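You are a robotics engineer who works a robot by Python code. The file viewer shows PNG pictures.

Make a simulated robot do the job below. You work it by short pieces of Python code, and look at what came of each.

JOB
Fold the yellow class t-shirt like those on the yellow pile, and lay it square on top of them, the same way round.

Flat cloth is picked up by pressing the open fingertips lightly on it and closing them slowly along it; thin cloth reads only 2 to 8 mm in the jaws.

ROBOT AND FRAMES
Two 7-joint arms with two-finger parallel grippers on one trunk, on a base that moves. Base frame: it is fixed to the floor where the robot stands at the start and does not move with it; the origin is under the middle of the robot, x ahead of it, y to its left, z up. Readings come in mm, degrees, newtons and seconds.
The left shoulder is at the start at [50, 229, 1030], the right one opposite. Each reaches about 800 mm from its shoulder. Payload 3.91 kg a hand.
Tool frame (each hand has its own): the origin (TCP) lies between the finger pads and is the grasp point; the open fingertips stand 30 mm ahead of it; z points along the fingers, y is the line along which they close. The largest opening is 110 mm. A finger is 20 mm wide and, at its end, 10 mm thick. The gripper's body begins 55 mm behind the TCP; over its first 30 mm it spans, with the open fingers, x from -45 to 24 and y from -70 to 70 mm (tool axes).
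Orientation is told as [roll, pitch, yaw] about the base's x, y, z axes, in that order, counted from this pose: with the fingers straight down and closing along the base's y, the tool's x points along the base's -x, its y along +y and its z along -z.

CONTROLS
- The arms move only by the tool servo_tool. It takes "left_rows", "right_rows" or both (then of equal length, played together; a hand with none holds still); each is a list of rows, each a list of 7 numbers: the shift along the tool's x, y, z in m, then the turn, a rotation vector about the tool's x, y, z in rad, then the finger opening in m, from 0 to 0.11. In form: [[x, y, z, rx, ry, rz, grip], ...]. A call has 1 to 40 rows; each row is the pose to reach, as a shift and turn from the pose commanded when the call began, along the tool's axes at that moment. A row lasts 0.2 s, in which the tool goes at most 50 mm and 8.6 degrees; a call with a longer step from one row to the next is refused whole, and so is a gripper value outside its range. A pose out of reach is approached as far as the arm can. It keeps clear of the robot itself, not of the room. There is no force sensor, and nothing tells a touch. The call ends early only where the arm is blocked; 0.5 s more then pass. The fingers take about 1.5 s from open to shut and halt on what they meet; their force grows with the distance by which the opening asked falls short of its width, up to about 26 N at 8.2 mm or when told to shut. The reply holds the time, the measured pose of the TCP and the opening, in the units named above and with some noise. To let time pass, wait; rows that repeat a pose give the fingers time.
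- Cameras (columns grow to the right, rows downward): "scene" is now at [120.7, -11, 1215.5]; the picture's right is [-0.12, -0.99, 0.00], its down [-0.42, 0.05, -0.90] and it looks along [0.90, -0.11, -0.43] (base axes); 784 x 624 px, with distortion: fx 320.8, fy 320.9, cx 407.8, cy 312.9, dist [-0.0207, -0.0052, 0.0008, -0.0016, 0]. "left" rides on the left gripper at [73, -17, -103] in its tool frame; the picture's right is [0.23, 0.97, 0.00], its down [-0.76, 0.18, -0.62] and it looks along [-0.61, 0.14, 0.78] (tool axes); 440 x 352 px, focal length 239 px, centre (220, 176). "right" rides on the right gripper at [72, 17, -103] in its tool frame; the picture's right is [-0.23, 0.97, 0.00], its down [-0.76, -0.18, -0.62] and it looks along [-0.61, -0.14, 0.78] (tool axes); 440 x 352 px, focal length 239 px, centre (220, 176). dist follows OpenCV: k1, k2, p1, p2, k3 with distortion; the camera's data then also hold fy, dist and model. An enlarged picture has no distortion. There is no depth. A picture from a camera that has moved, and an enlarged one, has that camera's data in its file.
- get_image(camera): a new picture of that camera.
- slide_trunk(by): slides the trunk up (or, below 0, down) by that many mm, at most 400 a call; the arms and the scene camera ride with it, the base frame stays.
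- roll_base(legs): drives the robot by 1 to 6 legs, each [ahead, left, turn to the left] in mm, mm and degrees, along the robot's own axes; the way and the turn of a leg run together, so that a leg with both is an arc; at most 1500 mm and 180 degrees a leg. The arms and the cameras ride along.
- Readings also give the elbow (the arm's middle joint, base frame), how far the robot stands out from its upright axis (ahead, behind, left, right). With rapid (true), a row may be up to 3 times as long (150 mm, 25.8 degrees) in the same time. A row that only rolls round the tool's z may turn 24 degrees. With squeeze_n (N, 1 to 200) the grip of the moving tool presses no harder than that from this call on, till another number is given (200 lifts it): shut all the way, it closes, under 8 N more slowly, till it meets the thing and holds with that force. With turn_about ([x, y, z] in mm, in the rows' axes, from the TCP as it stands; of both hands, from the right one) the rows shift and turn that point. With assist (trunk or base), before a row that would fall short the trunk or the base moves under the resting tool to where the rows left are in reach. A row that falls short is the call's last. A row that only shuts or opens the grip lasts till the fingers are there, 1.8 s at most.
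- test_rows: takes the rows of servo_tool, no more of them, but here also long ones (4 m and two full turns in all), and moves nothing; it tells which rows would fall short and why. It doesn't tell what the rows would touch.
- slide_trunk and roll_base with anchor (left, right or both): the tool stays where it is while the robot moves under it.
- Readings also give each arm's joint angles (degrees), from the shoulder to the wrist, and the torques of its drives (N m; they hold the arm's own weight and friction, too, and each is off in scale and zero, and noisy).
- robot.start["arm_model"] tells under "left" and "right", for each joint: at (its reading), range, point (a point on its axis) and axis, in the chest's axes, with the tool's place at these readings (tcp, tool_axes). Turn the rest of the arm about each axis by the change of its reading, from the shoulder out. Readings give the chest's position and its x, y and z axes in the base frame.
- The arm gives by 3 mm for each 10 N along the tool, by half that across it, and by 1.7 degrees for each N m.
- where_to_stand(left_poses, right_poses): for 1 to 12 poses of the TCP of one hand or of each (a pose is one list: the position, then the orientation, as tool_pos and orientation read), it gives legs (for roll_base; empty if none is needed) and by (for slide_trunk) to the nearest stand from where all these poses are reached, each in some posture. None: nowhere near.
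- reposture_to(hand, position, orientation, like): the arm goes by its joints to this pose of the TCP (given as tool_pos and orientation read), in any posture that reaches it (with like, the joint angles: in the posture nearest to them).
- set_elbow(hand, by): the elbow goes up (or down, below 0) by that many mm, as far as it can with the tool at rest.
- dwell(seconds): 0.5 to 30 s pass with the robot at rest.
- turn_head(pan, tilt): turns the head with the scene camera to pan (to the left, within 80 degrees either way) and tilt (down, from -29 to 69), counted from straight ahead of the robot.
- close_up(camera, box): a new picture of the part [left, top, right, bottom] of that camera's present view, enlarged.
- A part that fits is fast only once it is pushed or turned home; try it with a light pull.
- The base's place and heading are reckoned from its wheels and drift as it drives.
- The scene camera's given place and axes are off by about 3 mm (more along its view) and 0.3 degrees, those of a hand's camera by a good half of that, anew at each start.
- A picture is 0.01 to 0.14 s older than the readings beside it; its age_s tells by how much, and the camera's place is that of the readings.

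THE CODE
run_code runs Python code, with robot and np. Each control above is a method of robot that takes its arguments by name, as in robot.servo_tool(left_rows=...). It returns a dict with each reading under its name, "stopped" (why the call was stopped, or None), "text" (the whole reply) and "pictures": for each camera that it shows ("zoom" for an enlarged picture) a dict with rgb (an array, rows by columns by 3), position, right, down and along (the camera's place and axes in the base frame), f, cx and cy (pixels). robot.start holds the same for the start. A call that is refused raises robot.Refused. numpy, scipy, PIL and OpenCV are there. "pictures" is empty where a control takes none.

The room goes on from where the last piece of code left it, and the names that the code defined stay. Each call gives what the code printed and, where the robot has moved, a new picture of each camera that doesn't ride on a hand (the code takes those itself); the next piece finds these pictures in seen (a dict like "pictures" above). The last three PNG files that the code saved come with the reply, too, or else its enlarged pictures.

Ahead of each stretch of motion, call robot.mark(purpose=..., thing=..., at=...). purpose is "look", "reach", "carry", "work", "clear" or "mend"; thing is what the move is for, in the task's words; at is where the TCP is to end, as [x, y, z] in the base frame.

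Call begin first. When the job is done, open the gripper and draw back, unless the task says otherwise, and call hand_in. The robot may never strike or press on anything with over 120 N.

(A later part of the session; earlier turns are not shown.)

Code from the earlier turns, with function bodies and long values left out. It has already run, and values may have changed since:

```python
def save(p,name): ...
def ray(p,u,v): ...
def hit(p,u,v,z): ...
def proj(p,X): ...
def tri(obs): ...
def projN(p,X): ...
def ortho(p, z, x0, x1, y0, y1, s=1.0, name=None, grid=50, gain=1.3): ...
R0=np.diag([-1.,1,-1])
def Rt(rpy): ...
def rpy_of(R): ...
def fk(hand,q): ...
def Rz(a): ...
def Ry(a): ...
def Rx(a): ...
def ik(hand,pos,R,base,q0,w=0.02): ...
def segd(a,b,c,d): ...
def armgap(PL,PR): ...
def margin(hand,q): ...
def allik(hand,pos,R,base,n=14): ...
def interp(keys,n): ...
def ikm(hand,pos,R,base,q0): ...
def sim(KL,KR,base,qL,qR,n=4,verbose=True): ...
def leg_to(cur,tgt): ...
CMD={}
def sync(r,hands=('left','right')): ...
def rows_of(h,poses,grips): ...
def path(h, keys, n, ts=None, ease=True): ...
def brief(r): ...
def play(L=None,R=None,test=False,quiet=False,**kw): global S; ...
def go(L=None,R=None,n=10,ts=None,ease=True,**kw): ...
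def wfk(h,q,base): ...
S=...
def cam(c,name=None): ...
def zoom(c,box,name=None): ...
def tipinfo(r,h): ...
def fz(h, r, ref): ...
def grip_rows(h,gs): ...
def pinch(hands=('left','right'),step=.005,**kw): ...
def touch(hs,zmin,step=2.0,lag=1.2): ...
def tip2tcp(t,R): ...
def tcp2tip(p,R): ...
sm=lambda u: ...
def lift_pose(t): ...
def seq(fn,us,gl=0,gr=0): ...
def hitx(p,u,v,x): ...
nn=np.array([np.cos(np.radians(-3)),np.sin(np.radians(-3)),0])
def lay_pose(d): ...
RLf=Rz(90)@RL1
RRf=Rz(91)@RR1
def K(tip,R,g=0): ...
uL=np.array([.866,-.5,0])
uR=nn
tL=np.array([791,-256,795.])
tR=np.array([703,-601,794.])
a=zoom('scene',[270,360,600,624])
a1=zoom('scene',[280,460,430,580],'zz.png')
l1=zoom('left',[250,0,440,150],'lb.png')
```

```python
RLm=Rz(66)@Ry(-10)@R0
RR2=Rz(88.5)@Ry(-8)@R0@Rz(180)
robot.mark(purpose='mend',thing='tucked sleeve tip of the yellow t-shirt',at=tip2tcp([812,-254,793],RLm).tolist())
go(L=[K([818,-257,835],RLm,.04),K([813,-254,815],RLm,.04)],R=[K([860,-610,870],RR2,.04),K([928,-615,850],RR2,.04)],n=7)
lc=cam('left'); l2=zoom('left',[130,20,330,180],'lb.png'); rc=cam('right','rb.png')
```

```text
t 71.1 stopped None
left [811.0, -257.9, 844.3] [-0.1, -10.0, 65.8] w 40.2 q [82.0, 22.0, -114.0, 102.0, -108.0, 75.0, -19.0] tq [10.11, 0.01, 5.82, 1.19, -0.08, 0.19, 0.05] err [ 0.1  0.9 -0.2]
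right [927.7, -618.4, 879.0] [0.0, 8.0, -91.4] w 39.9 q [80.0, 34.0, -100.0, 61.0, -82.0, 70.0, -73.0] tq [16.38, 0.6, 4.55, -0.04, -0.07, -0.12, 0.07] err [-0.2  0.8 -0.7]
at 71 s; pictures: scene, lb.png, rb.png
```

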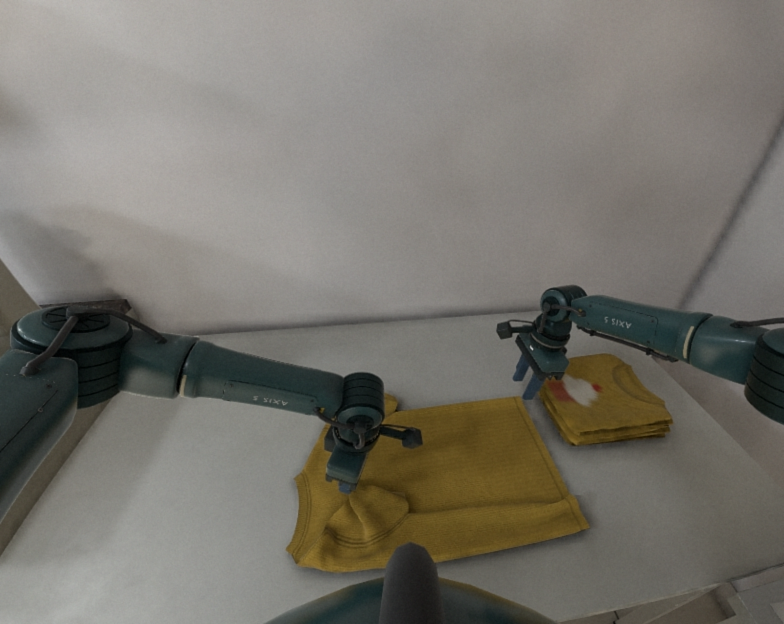

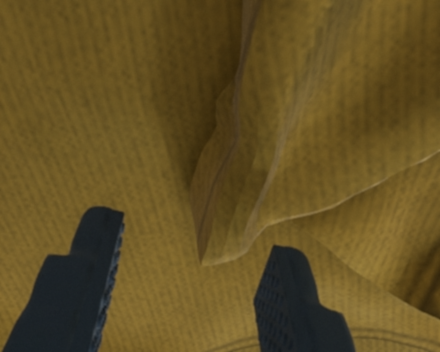

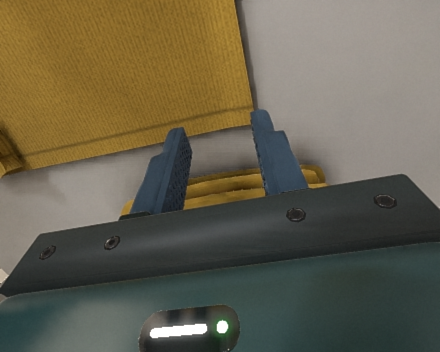

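```python
print('tip',tri([(l1,79,224),(l2,201,264)]), tri([(l1,130,187),(l2,262,227)]))
print('edge',tri([(l1,65,165),(l2,191,185)]))
for t in tipinfo(S,'left'): print(t)
ortho(l2,800,760,870,-320,-210,6,'o1.png',grid=10,gain=1.8);
```

```text
tip (array([ 814.1, -244.8,  806.7]), [0.1, 0.1]) (array([ 794.7, -243.8,  790.6]), [0.1, 0.1])
edge (array([ 815.8, -259.8,  788.9]), [2.0, 2.0])
[ 835.6 -252.4  816.5]
[ 827.5 -270.4  813.1]
[ 798.9 -235.9  816.5]
[ 790.8 -253.9  813. ]
at 71 s; pictures: o1.png
```

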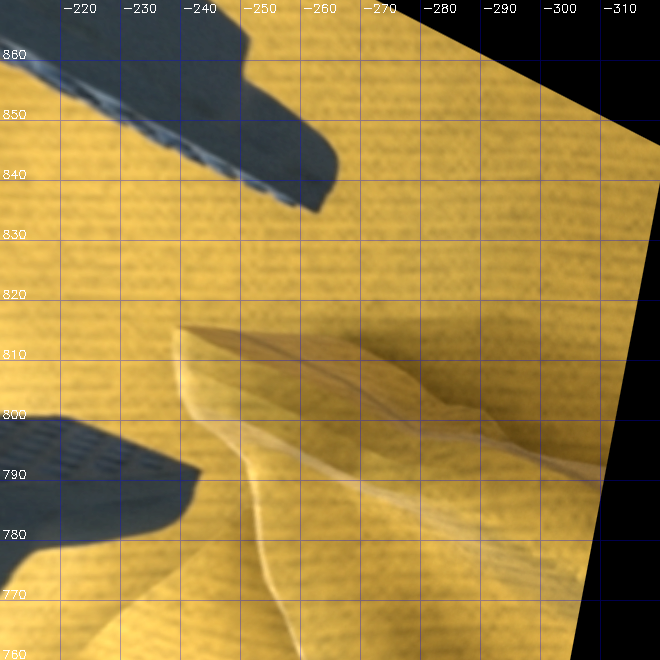

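```python
go(L=[K([810,-253,795],RLm,.036)],n=2,quiet=True)
play(L=grip_rows('left',[.018,0]))
RLm2=Ry(25)@Rz(10)@RLm
go(L=[K([828,-252,806],Ry(10)@RLm,0),K([850,-252,800],RLm2,0)],n=7)
lc=cam('left','lb.png'); a1=zoom('scene',[280,440,450,580],'zz.png')
```

```text
t 73.5 stopped None
left [807.9, -257.4, 824.4] [-0.1, -9.9, 65.8] w 3.5 q [80.0, 22.0, -115.0, 100.0, -110.0, 73.0, -19.0] tq [10.14, 0.24, 5.48, 1.28, -0.14, 0.17, 0.05] err [ 0.   0.4 -0.1]
right [927.7, -618.4, 879.2] [0.1, 8.0, -91.4] w 39.9 q [80.0, 34.0, -100.0, 61.0, -82.0, 69.0, -72.0] tq [15.86, 0.18, 4.47, -0.16, 0.03, -0.05, 0.06] err [-0.2  0.8 -0.5]
t 75.3 stopped None
left [861.6, -257.2, 826.8] [24.3, -3.5, 73.2] w 3.1 q [75.0, 15.0, -106.0, 65.0, -80.0, 85.0, -47.0] tq [12.1, -0.07, 5.16, 0.22, 0.12, 0.44, 0.01] err [ 0.3 -0.1 -0.5]
right [927.8, -618.6, 879.2] [0.1, 8.0, -91.4] w 39.9 q [80.0, 34.0, -100.0, 61.0, -82.0, 69.0, -72.0] tq [16.12, 0.1, 4.66, -0.31, 0.07, -0.06, -0.01] err [-0.1  0.6 -0.5]
at 75 s; pictures: scene, lb.png, zz.png
```

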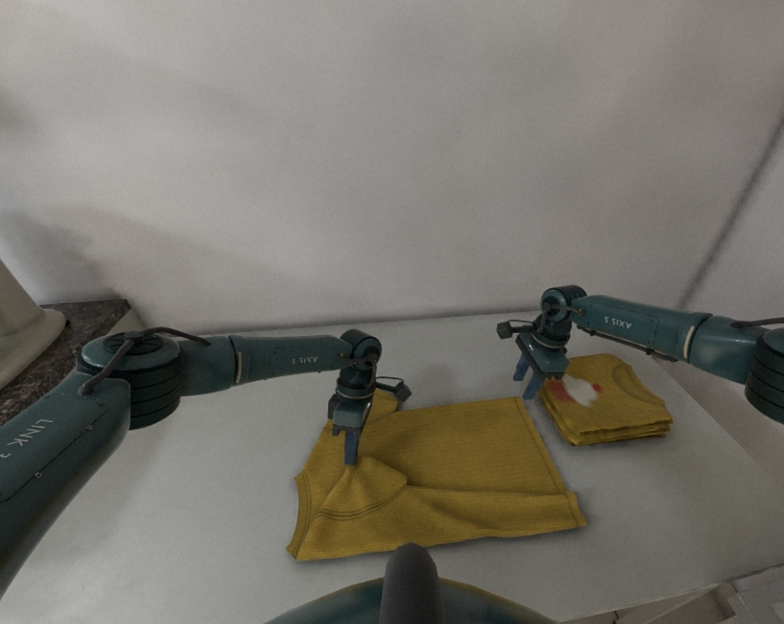

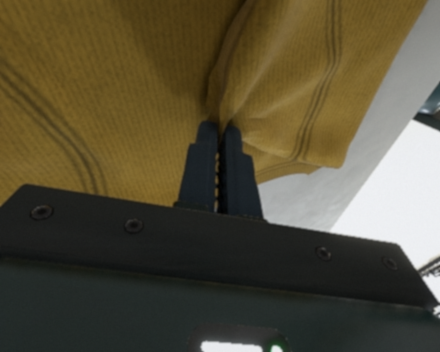

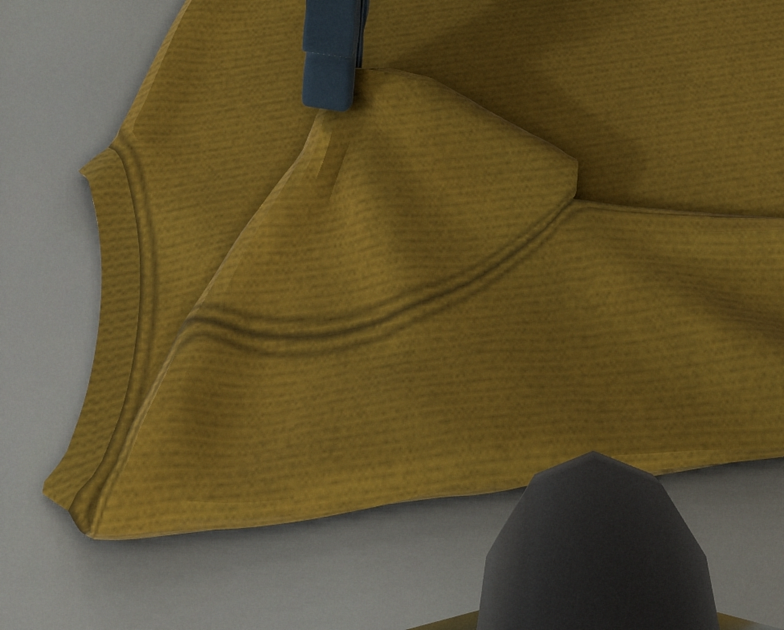

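```python
a=zoom('scene',[270,360,600,624]); ortho(a,790,620,1120,-700,-80,1.5,'o1.png');
```

```text
at 75 s; pictures: o1.png
```

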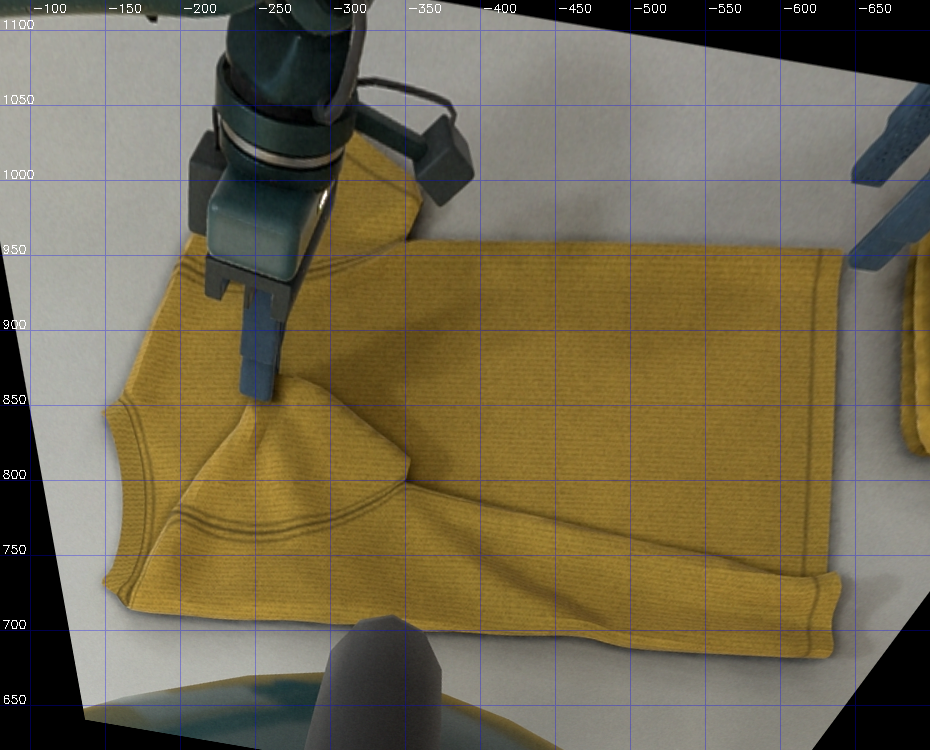

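```python
RLb=Rz(10)@RLm
KL=[K([800,-252,868],Ry(18)@RLb),K([715,-251,912],Ry(12)@RLb),K([638,-250,888],Ry(10)@RLb)]
r=go(L=KL,n=10,test=True)
if 'every row' in r['text']:
    robot.mark(purpose='mend',thing='near side fold of the yellow t-shirt',at=tip2tcp([812,-252,800],RLm2).tolist())
    go(L=KL,n=10)
    a=zoom('scene',[270,360,600,624]); ortho(a,790,600,1100,-700,-80,1.5,'o2.png'); cam('left','lb.png')
```

```text
every row is in reach
t 77.8 stopped None
left [641.7, -253.8, 917.4] [9.6, -7.3, 74.5] w 3.1 q [87.0, 20.0, -111.0, 129.0, -95.0, 80.0, 14.0] tq [8.08, 0.6, 5.34, 1.71, 0.25, 0.02, 0.03] err [-0.2  1.3  0.1]
right [927.7, -618.6, 879.3] [0.1, 8.0, -91.4] w 39.9 q [80.0, 34.0, -100.0, 61.0, -82.0, 69.0, -73.0] tq [15.37, -0.28, 4.52, -0.21, 0.09, -0.08, 0.02] err [-0.2  0.6 -0.4]
at 78 s; pictures: scene, o2.png, lb.png
```

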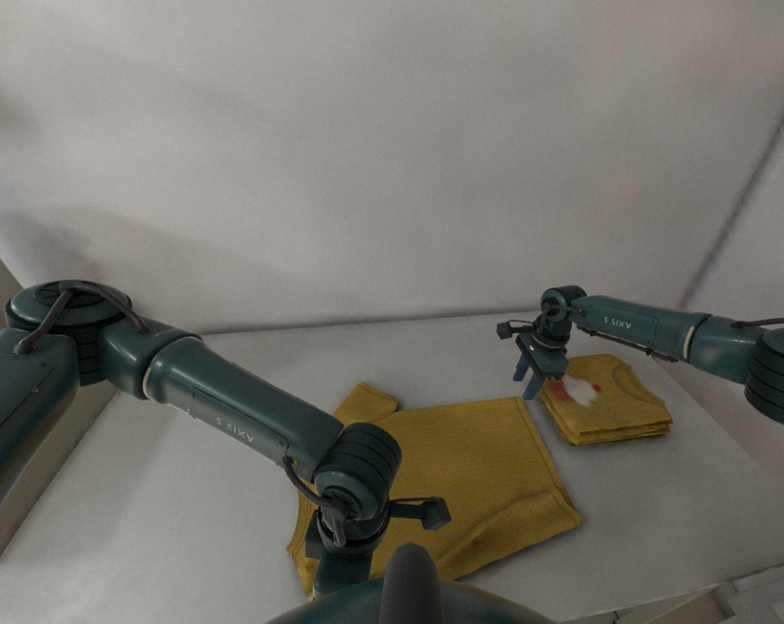

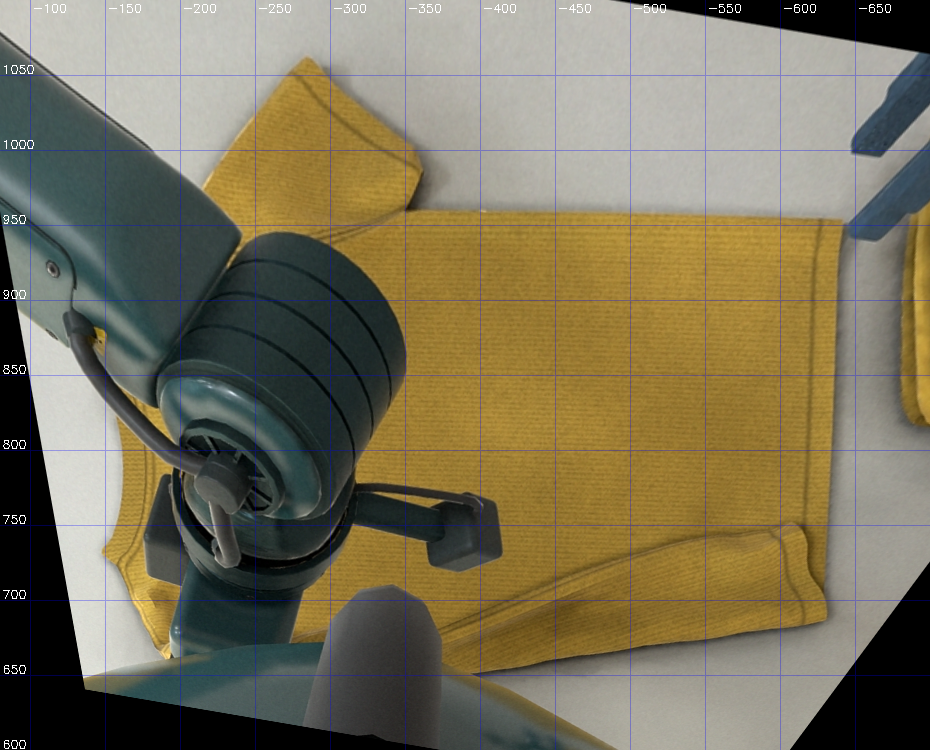

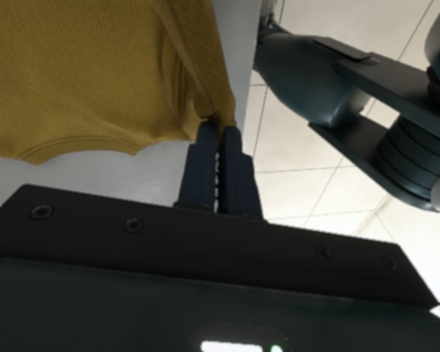

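```python
KL=[K([700,-252,890],Ry(14)@RLb),K([765,-253,855],Ry(20)@RLb),K([806,-254,803],RLm2)]
go(L=KL,n=11)
a=zoom('scene',[270,360,600,624]); ortho(a,790,600,1100,-700,-80,1.5,'o2.png'); cam('left','lb.png');
```

```text
t 80.8 stopped None
left [817.5, -259.1, 830.2] [24.1, -3.5, 73.1] w 3.1 q [76.0, 18.0, -108.0, 78.0, -81.0, 82.0, -38.0] tq [11.0, 0.48, 5.2, 1.09, 0.19, 0.25, 0.1] err [ 0.2 -0.  -0.1]
right [927.7, -618.5, 879.2] [0.1, 8.0, -91.4] w 39.9 q [80.0, 34.0, -100.0, 61.0, -82.0, 69.0, -73.0] tq [15.79, -0.17, 4.75, -0.37, 0.07, -0.05, 0.02] err [-0.2  0.7 -0.5]
at 81 s; pictures: scene, o2.png, lb.png
```

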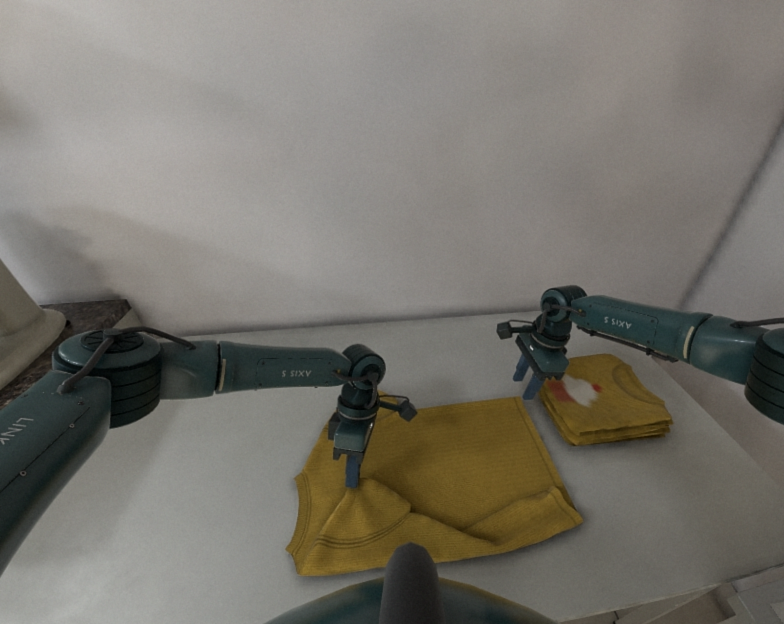

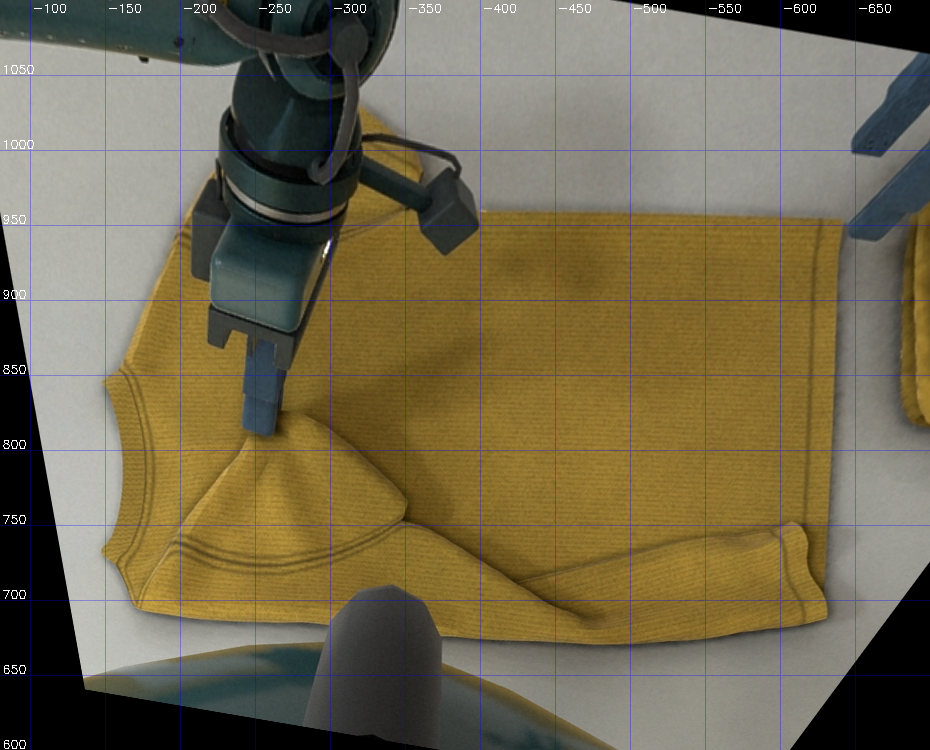

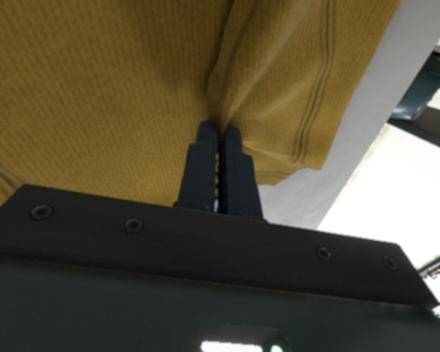

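```python
robot.mark(purpose='mend',thing='hem corner of the near flap',at=tip2tcp([742,-598,792],RR2).tolist())
go(R=[K([800,-605,850],RR2,.04),K([742,-598,818],RR2,.036)],n=8)
rc=cam('right'); r2=zoom('right',[110,20,310,180],'rb.png'); a1=zoom('scene',[490,450,620,560],'zz.png')
ortho(rc,792,670,820,-660,-510,4,'o1.png',grid=10,gain=1.3);
```

```text
t 83.0 stopped None
left [817.4, -259.0, 830.2] [24.1, -3.5, 73.2] w 3.1 q [76.0, 18.0, -108.0, 78.0, -81.0, 82.0, -38.0] tq [11.01, -0.09, 5.59, 0.92, 0.32, 0.38, 0.07] err [ 0.1  0.1 -0.1]
right [741.2, -601.6, 847.0] [0.0, 8.3, -91.5] w 36.0 q [78.0, 60.0, -109.0, 110.0, -100.0, 59.0, -47.0] tq [9.99, 0.72, 4.63, 1.15, 0.09, -0.11, -0.04] err [-0.7  0.6 -0.7]
at 83 s; pictures: scene, rb.png, zz.png, o1.png
```

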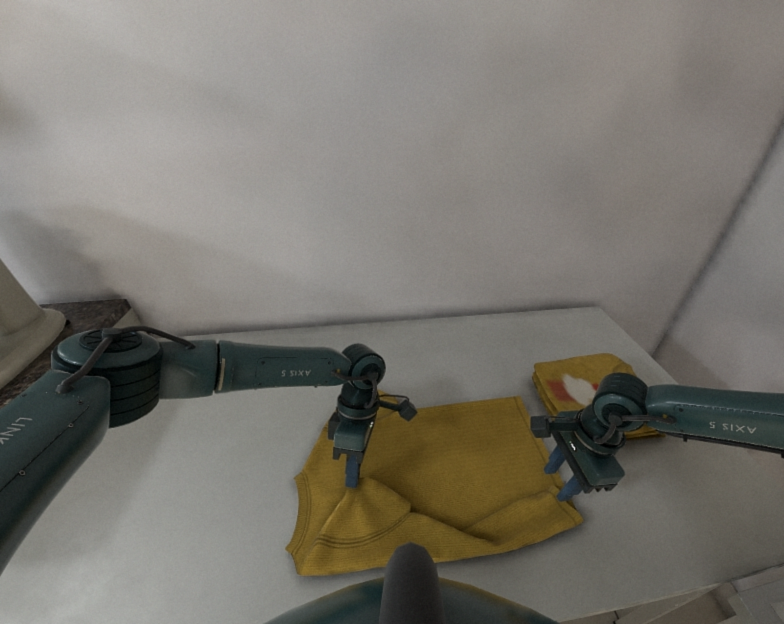

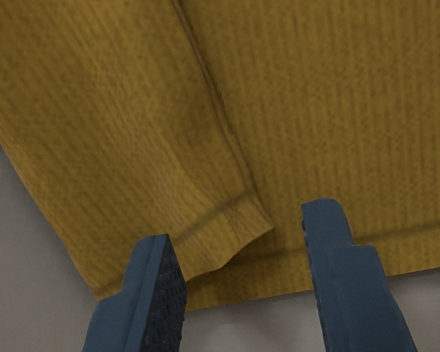

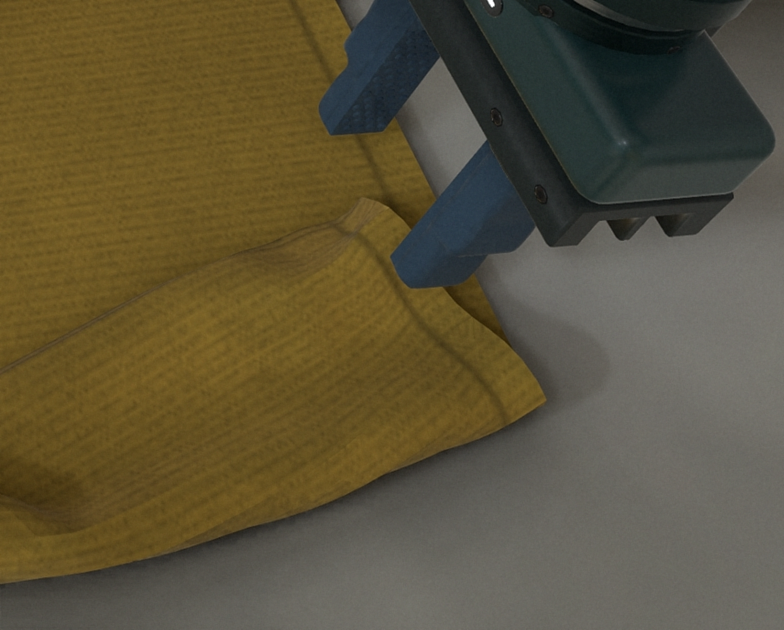

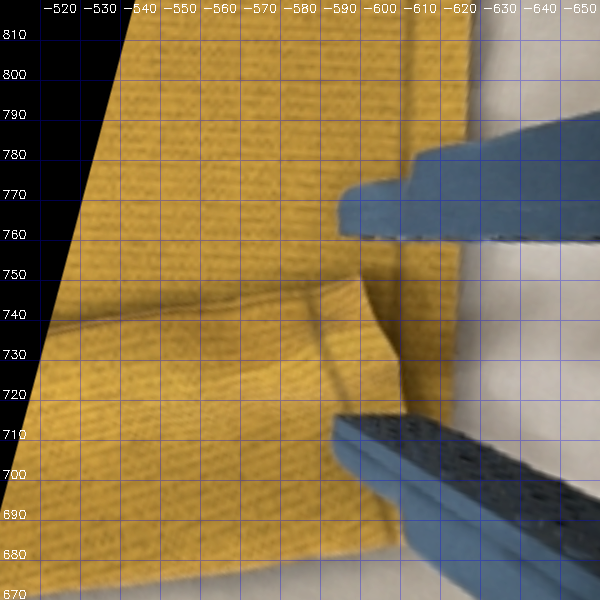

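```python
print(tri([(r2,273,227),(a1,361,198)]),tri([(r2,247,193),(a1,335,222)]),tri([(r2,98,299),(a1,546,400)]))
go(R=[K([739,-594,788.5],RR2,.036)],n=3)
play(R=grip_rows('right',[.024,.012,0]))
zoom('right',[110,20,310,180],'rb.png');
```

```text
(array([ 750.4, -601. ,  796.7]), [2.5, 2.5]) (array([ 744.8, -588.4,  797.5]), [2.6, 2.6]) (array([ 685.6, -615.6,  801.2]), [8.0, 8.0])
t 84.1 stopped None
left [817.2, -259.0, 830.4] [24.1, -3.5, 73.1] w 3.1 q [76.0, 18.0, -108.0, 78.0, -81.0, 82.0, -38.0] tq [10.8, -0.11, 5.51, 0.68, 0.3, 0.34, 0.06] err [-0.1  0.1  0.1]
right [739.7, -597.6, 818.4] [0.0, 8.3, -91.6] w 36.0 q [75.0, 58.0, -110.0, 107.0, -102.0, 56.0, -46.0] tq [8.73, 0.54, 3.7, 1.54, 0.0, -0.21, -0.03] err [0.8 0.6 0.2]
t 86.1 stopped None
left [817.2, -258.9, 830.3] [24.1, -3.5, 73.2] w 3.1 q [76.0, 18.0, -108.0, 78.0, -81.0, 82.0, -38.0] tq [10.91, 0.08, 5.58, 0.89, 0.29, 0.39, 0.08] err [-0.1  0.2 -0. ]
right [738.6, -597.4, 819.1] [0.3, 7.9, -91.6] w 5.2 q [75.0, 58.0, -110.0, 107.0, -103.0, 56.0, -46.0] tq [9.06, 1.29, 3.63, 0.94, -0.15, 0.0, 0.01] err [-0.3  0.8  0.9]
at 86 s; pictures: scene, rb.png
```

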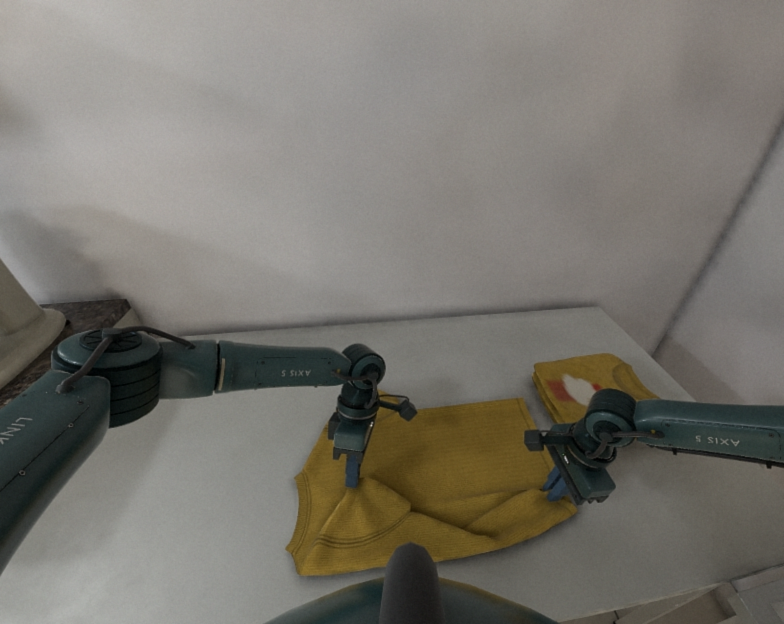

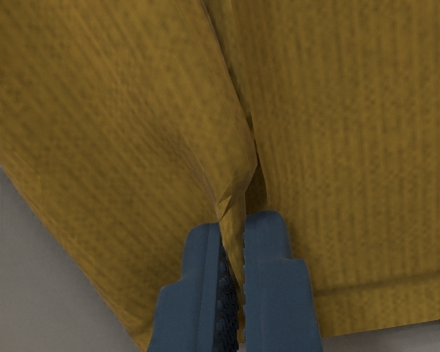

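```python
a=zoom('scene',[270,360,600,624]); ortho(a,790,600,1100,-700,-80,1.5,'o1.png')
go(R=[K([735,-598,803],RR2,0)],n=2)
zoom('right',[60,0,360,240],'rb.png'); a=zoom('scene',[490,450,620,560],'zz.png')
```

```text
t 86.9 stopped None
left [817.3, -259.0, 830.3] [24.1, -3.5, 73.2] w 3.1 q [76.0, 18.0, -108.0, 78.0, -81.0, 82.0, -38.0] tq [11.15, 0.14, 5.54, 0.93, 0.28, 0.36, 0.07] err [-0.   0.1 -0. ]
right [735.1, -601.0, 831.9] [0.3, 7.8, -91.6] w 4.9 q [76.0, 60.0, -110.0, 110.0, -103.0, 57.0, -46.0] tq [10.35, 1.39, 4.71, 1.18, 0.06, 0.02, -0.04] err [ 0.2  1.2 -0.8]
at 87 s; pictures: scene, o1.png, rb.png, zz.png
```

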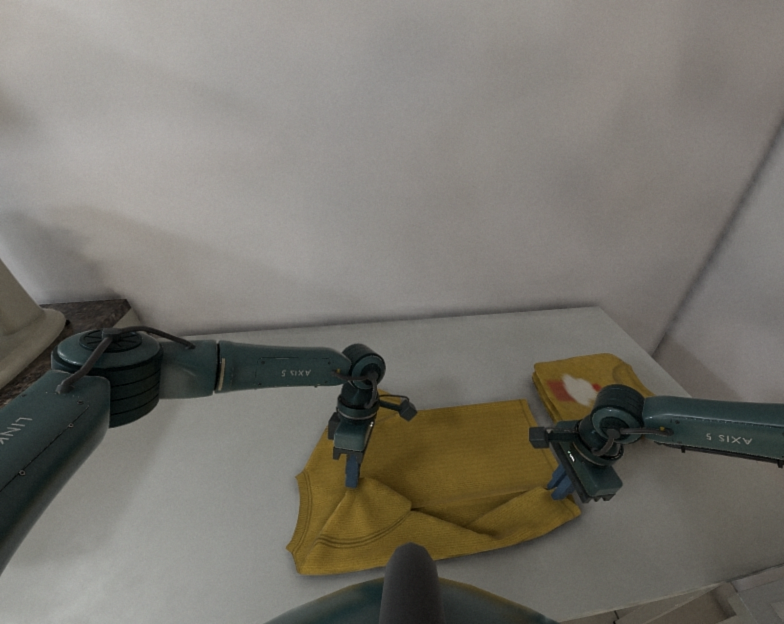

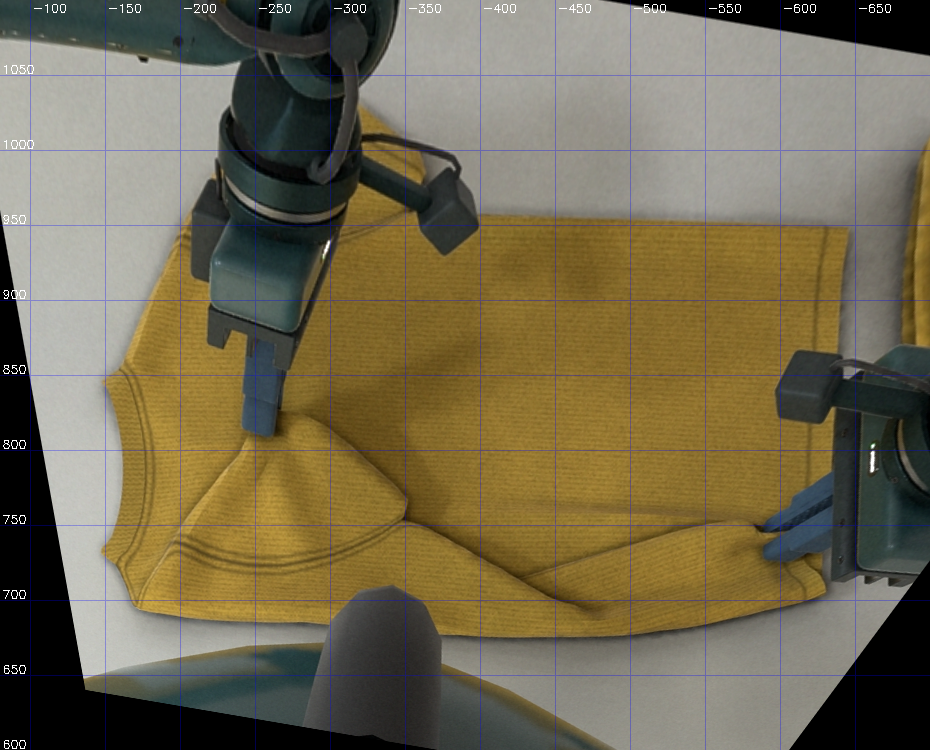

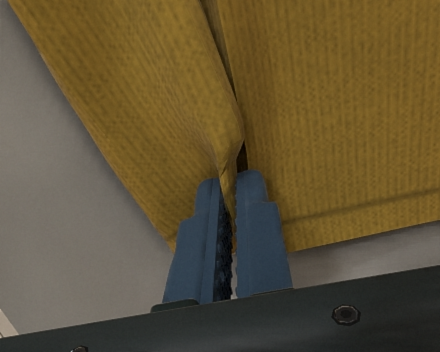

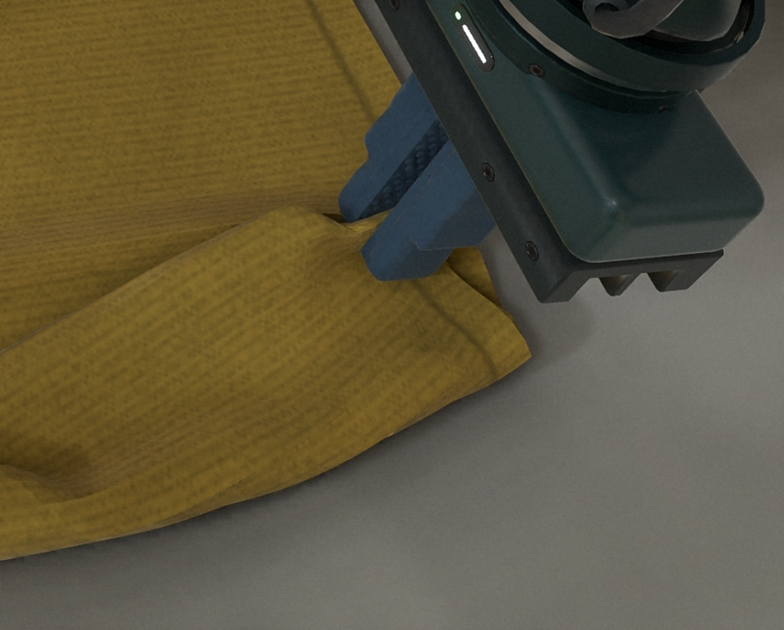

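```python
go(R=[K([739,-594,788.5],RR2,0)],n=2,quiet=True)
go(R=[K([733,-594,788.3],RR2,.034)],n=6,ease=False,quiet=True)
go(R=[K([735,-594,794],RR2,.038)],n=1)
r2=zoom('right',[110,20,310,180],'rb.png'); a1=zoom('scene',[490,450,620,560],'zz.png')
a=zoom('scene',[270,360,600,624]); ortho(a,790,600,1100,-700,-80,1.5,'o1.png');
```

```text
t 89.9 stopped None
left [817.3, -259.1, 830.3] [24.1, -3.5, 73.1] w 3.1 q [76.0, 18.0, -108.0, 78.0, -81.0, 82.0, -38.0] tq [11.17, 0.07, 5.62, 0.82, 0.3, 0.39, 0.04] err [-0. -0. -0.]
right [735.0, -598.1, 823.4] [-0.3, 7.8, -91.2] w 37.8 q [75.0, 59.0, -110.0, 108.0, -103.0, 57.0, -46.0] tq [10.67, 1.06, 4.65, 1.38, 0.0, -0.15, 0.04] err [ 0.1  0.1 -0.3]
at 90 s; pictures: scene, rb.png, zz.png, o1.png
```

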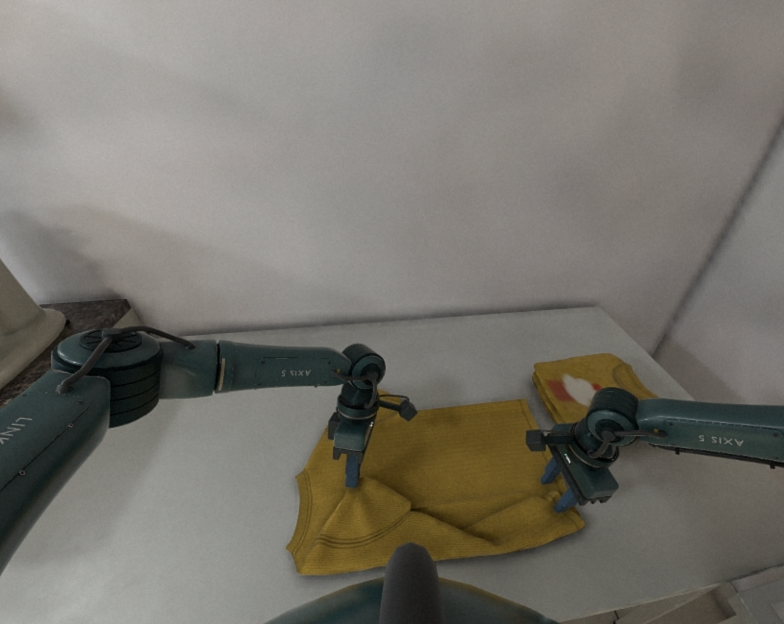

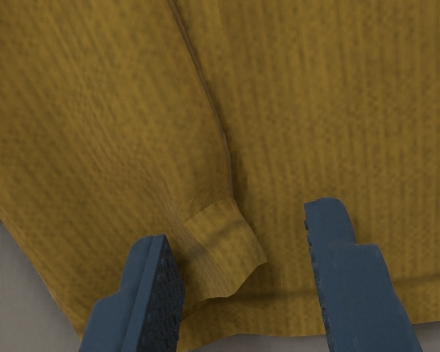

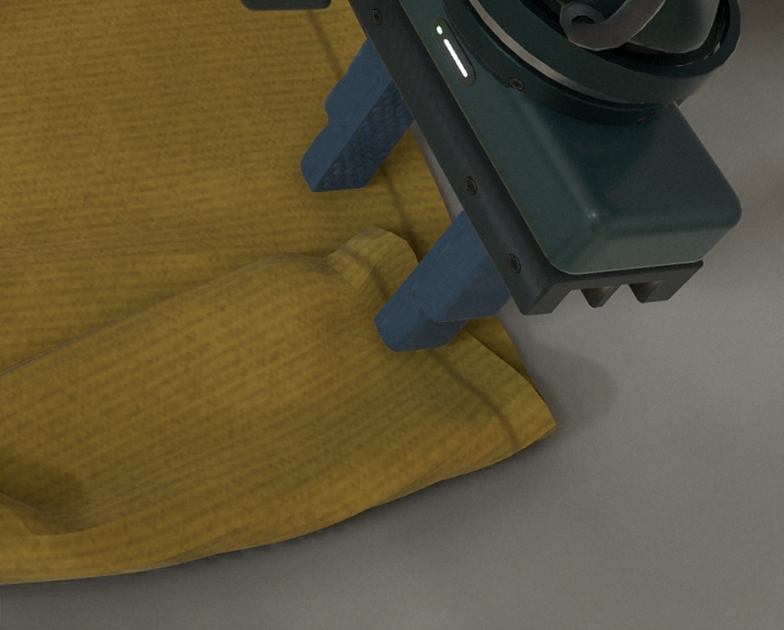

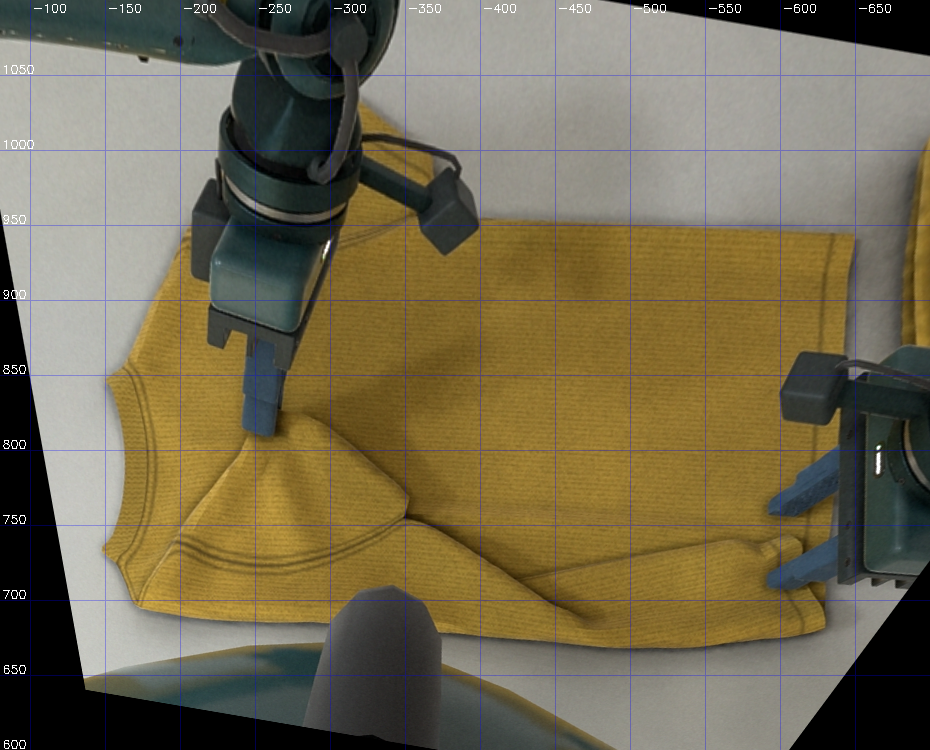

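```python
go(R=[K([730,-595,793],RR2,.02)],n=2,ease=False,quiet=True)
play(R=grip_rows('right',[.008,0]))
if S['right_grip_width']>1.5:
    go(R=[K([722,-608,806],RR2,0),K([714,-617,802],RR2,0)],L=[K([812,-254,803],RLm2)],n=6,ts=None) if False else play(L=path('left',[K([812,-254,803],RLm2)],6),R=path('right',[K([722,-608,806],RR2,0),K([714,-617,802],RR2,0)],6))
r2=zoom('right',[60,0,360,240],'rb.png'); 
a=zoom('scene',[270,360,600,624]); ortho(a,790,600,1100,-700,-80,1.5,'o1.png');
```

```text
t 92.2 stopped None
left [817.3, -259.1, 830.3] [24.1, -3.5, 73.1] w 3.1 q [76.0, 18.0, -108.0, 78.0, -81.0, 82.0, -38.0] tq [10.97, 0.17, 5.47, 0.87, 0.3, 0.37, 0.06] err [-0. -0. -0.]
right [730.2, -598.4, 822.5] [0.1, 7.8, -91.5] w 3.8 q [76.0, 60.0, -111.0, 109.0, -104.0, 56.0, -45.0] tq [9.88, 1.21, 4.65, 1.43, -0.02, -0.09, 0.03] err [ 0.3  0.8 -0.2]
t 93.8 stopped None
left [823.6, -258.7, 830.4] [24.1, -3.5, 73.2] w 3.1 q [76.0, 18.0, -108.0, 76.0, -81.0, 83.0, -39.0] tq [11.06, -0.11, 5.44, 0.91, 0.26, 0.36, 0.06] err [0.3 0.4 0.1]
right [714.0, -620.6, 831.1] [0.1, 7.8, -91.4] w 3.8 q [76.0, 65.0, -111.0, 112.0, -103.0, 56.0, -49.0] tq [8.71, 1.76, 4.34, 1.38, -0.15, -0.11, 0.01] err [ 0.1  0.6 -0.6]
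at 94 s; pictures: scene, rb.png, o1.png
```

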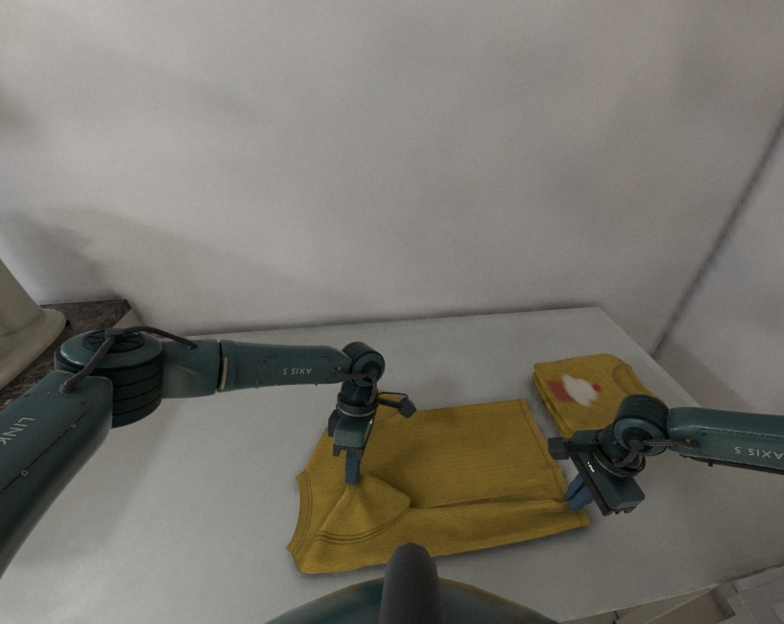

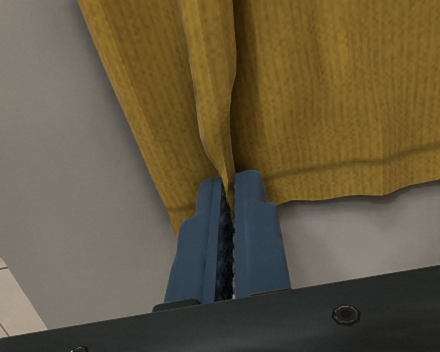

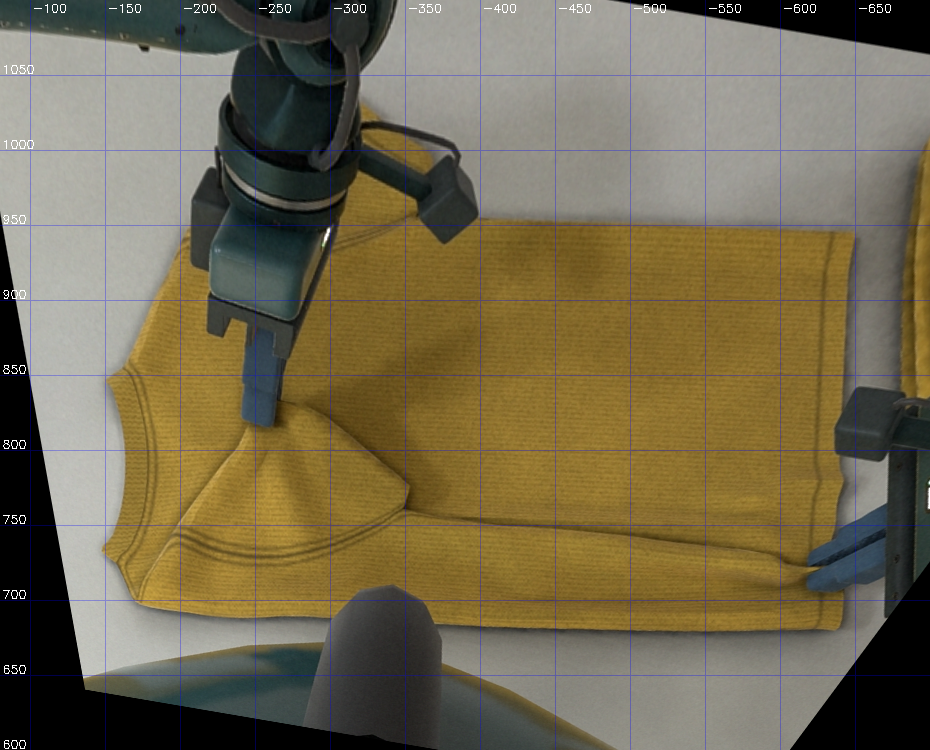

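```python
robot.mark(purpose='clear',thing='near side of the yellow t-shirt',at=[850,-260,870])
RRr=Ry(12)@RR2
go(L=[K([812,-254,797],RLm2,0),K([820,-254,797],RLm2,.024),K([845,-256,815],RLm2,.03)],
   R=[K([709,-617,796],RRr,0),K([717,-617,796],RRr,.024),K([738,-617,815],RRr,.03)],n=9,ts=[.22,.67,1],ease=False,quiet=True)
RL2=Rz(88)@Ry(-0)@R0
robot.mark(purpose='reach',thing='far sleeve tip and far hem corner of the yellow t-shirt',at=[1030,-280,860])
KL=[K([900,-262,862],Ry(12)@RLb,.035),K([1020,-280,850],Rz(100)@R0,.04)]
KR=[K([810,-620,850],RR2,.035),K([920,-625,845],RR2,.04)]
r=go(L=KL,R=KR,n=10,test=True)
a=zoom('scene',[270,360,600,624]); ortho(a,790,600,1100,-700,-80,1.5,'o1.png');
```

```text
every row is in reach
at 96 s; pictures: scene, o1.png
```

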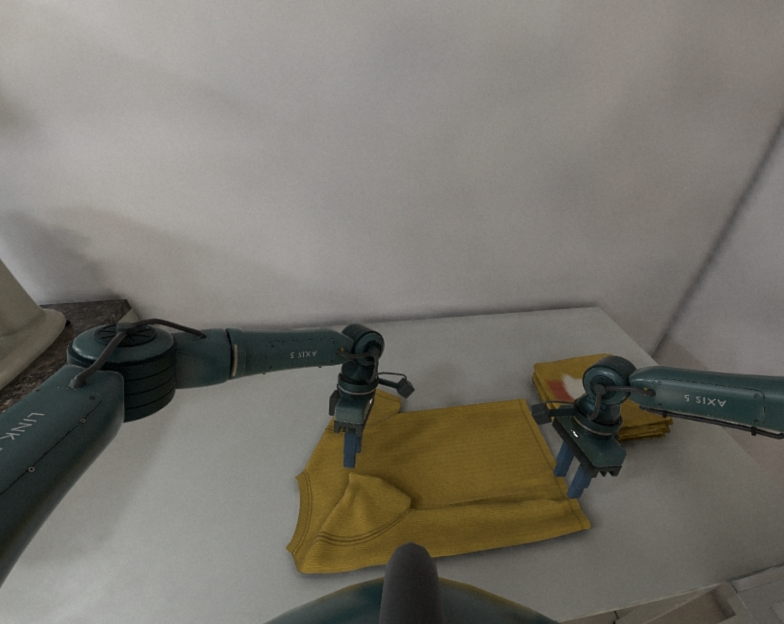

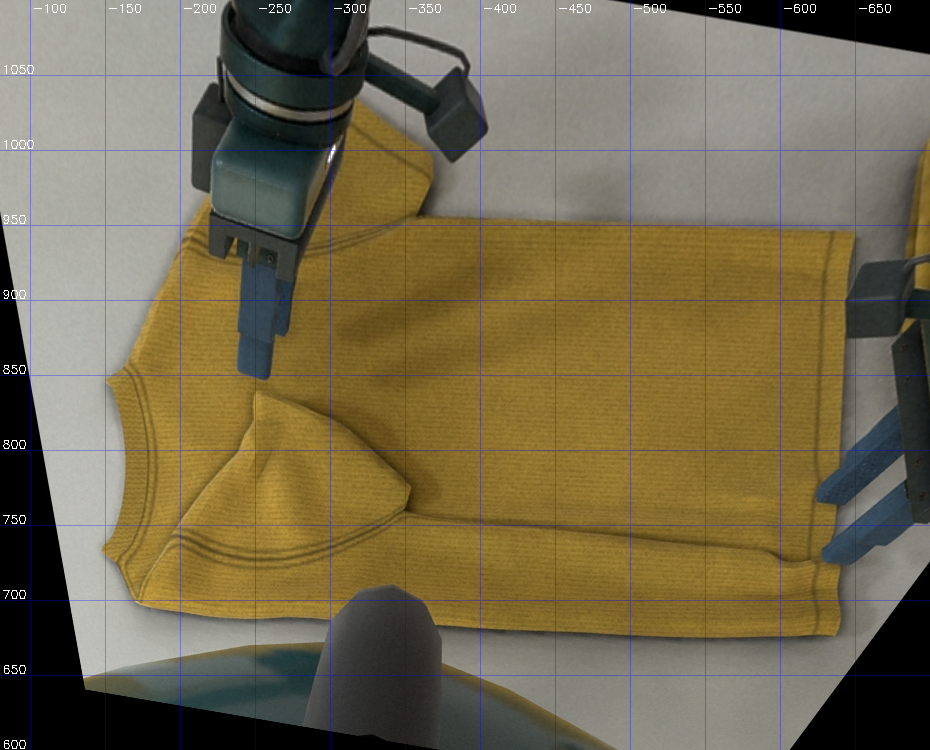

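```python
RL2=Rz(98)@Ry(18)@R0
RR2=Rz(87.5)@Ry(-5)@R0@Rz(180)
KL=[K([920,-266,850],Ry(10)@Rz(86)@Ry(4)@R0,.034),K([1028,-288,820],RL2,.038)]
KR=[K([820,-622,840],RR2,.034),K([924,-626,818],RR2,.038)]
p=(path('left',KL+[K([1032,-290,780],RL2,.038)],12),path('right',KR+[K([924,-626,784],RR2,.038)],12))
r=play(*p,test=True)
if 'every row' in r['text']:
    go(L=KL,R=KR,n=10); ref=S
    lc=cam('left'); rc=cam('right')
    ortho(rc,786,850,1000,-700,-550,4,'o1.png',grid=10,gain=1.2)
    ortho(lc,784,950,1100,-370,-220,4,'o2.png',grid=10,gain=1.4)
```

```text
every row is in reach
t 98.8 stopped None
left [1027.0, -278.2, 848.6] [-0.2, 18.2, 97.9] w 37.8 q [74.0, 16.0, -96.0, 46.0, -80.0, 58.0, -47.0] tq [13.24, 0.68, 4.56, 0.74, 0.07, -0.43, 0.11] err [0.3 0.6 0.1]
right [923.4, -627.5, 847.4] [0.1, 5.2, -92.3] w 37.1 q [77.0, 33.0, -102.0, 59.0, -85.0, 67.0, -72.0] tq [16.49, 0.66, 3.88, 0.17, -0.1, -0.14, 0.09] err [-0.5  1.1 -0.5]
at 99 s; pictures: scene, o1.png, o2.png
```

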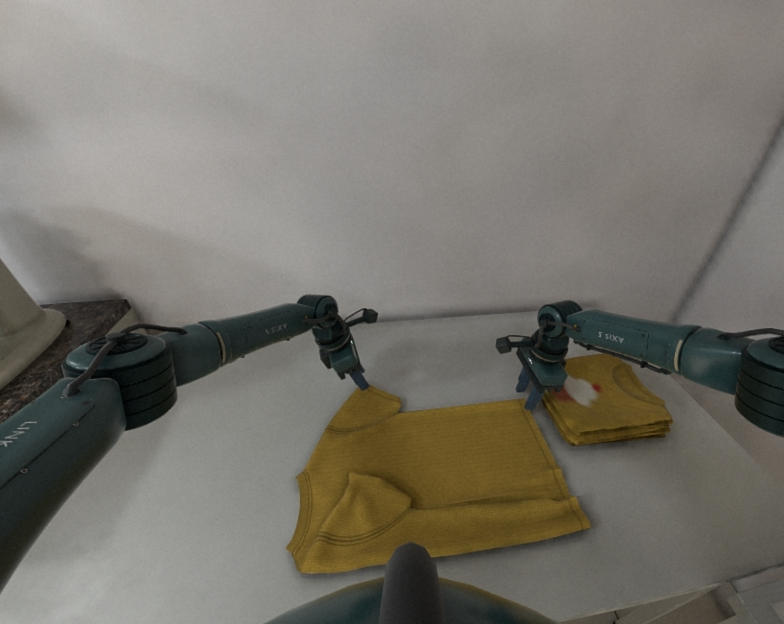

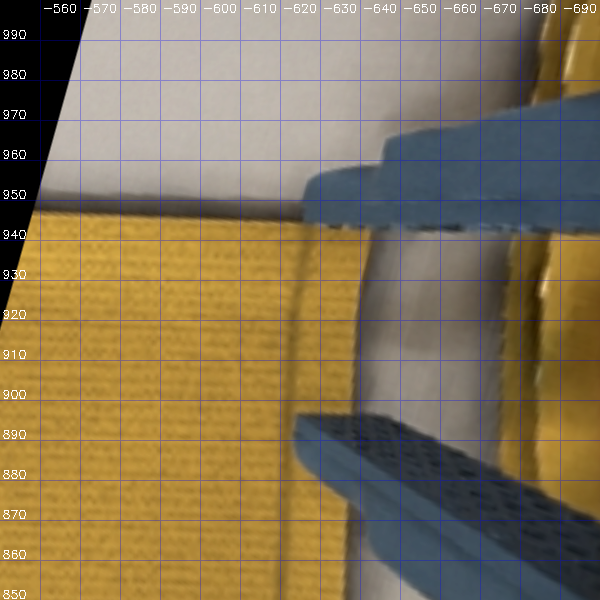

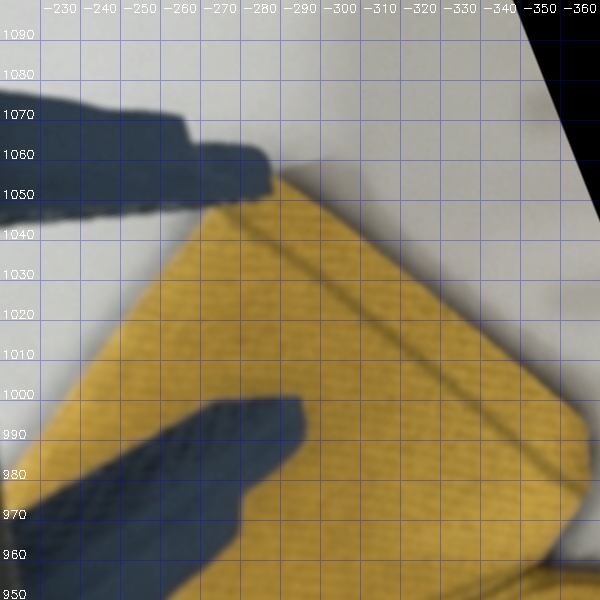

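```python
go(L=[K([1029,-293,788],RL2,.038)],R=[K([922,-622,789],RR2,.038)],n=3)
r=touch(['left','right'],804,step=2.5,lag=1.2)
print(tcp2tip(*CMD['left']),tcp2tip(*CMD['right']))
zoom('right',[120,40,320,200],'rb.png'); zoom('left',[120,40,320,200],'lb.png');
```

```text
t 99.8 stopped None
left [1027.7, -283.8, 816.8] [-0.2, 18.2, 97.9] w 37.8 q [71.0, 12.0, -96.0, 38.0, -79.0, 57.0, -52.0] tq [12.96, 0.21, 4.04, 0.92, 0.15, -0.4, 0.1] err [-0.   0.   0.3]
right [921.9, -623.3, 818.8] [0.1, 5.2, -92.4] w 37.1 q [74.0, 31.0, -102.0, 56.0, -85.0, 64.0, -72.0] tq [16.09, 0.96, 3.76, 0.08, -0.09, -0.13, 0.07] err [ 0.   1.3 -0.1]
left cmd 814.0 lag -0.2 F 0.6
right cmd 816.4 lag -0.4 F 1.6
left cmd 811.5 lag 0.3 F 0.7
right cmd 813.9 lag 1.2 F 5.0
left cmd 809.0 lag 0.6 F 2.3
left cmd 806.5 lag 2.9 F 5.1
[1029. -293.  778.] [ 922. -622.  784.]
at 102 s; pictures: scene, rb.png, lb.png
```

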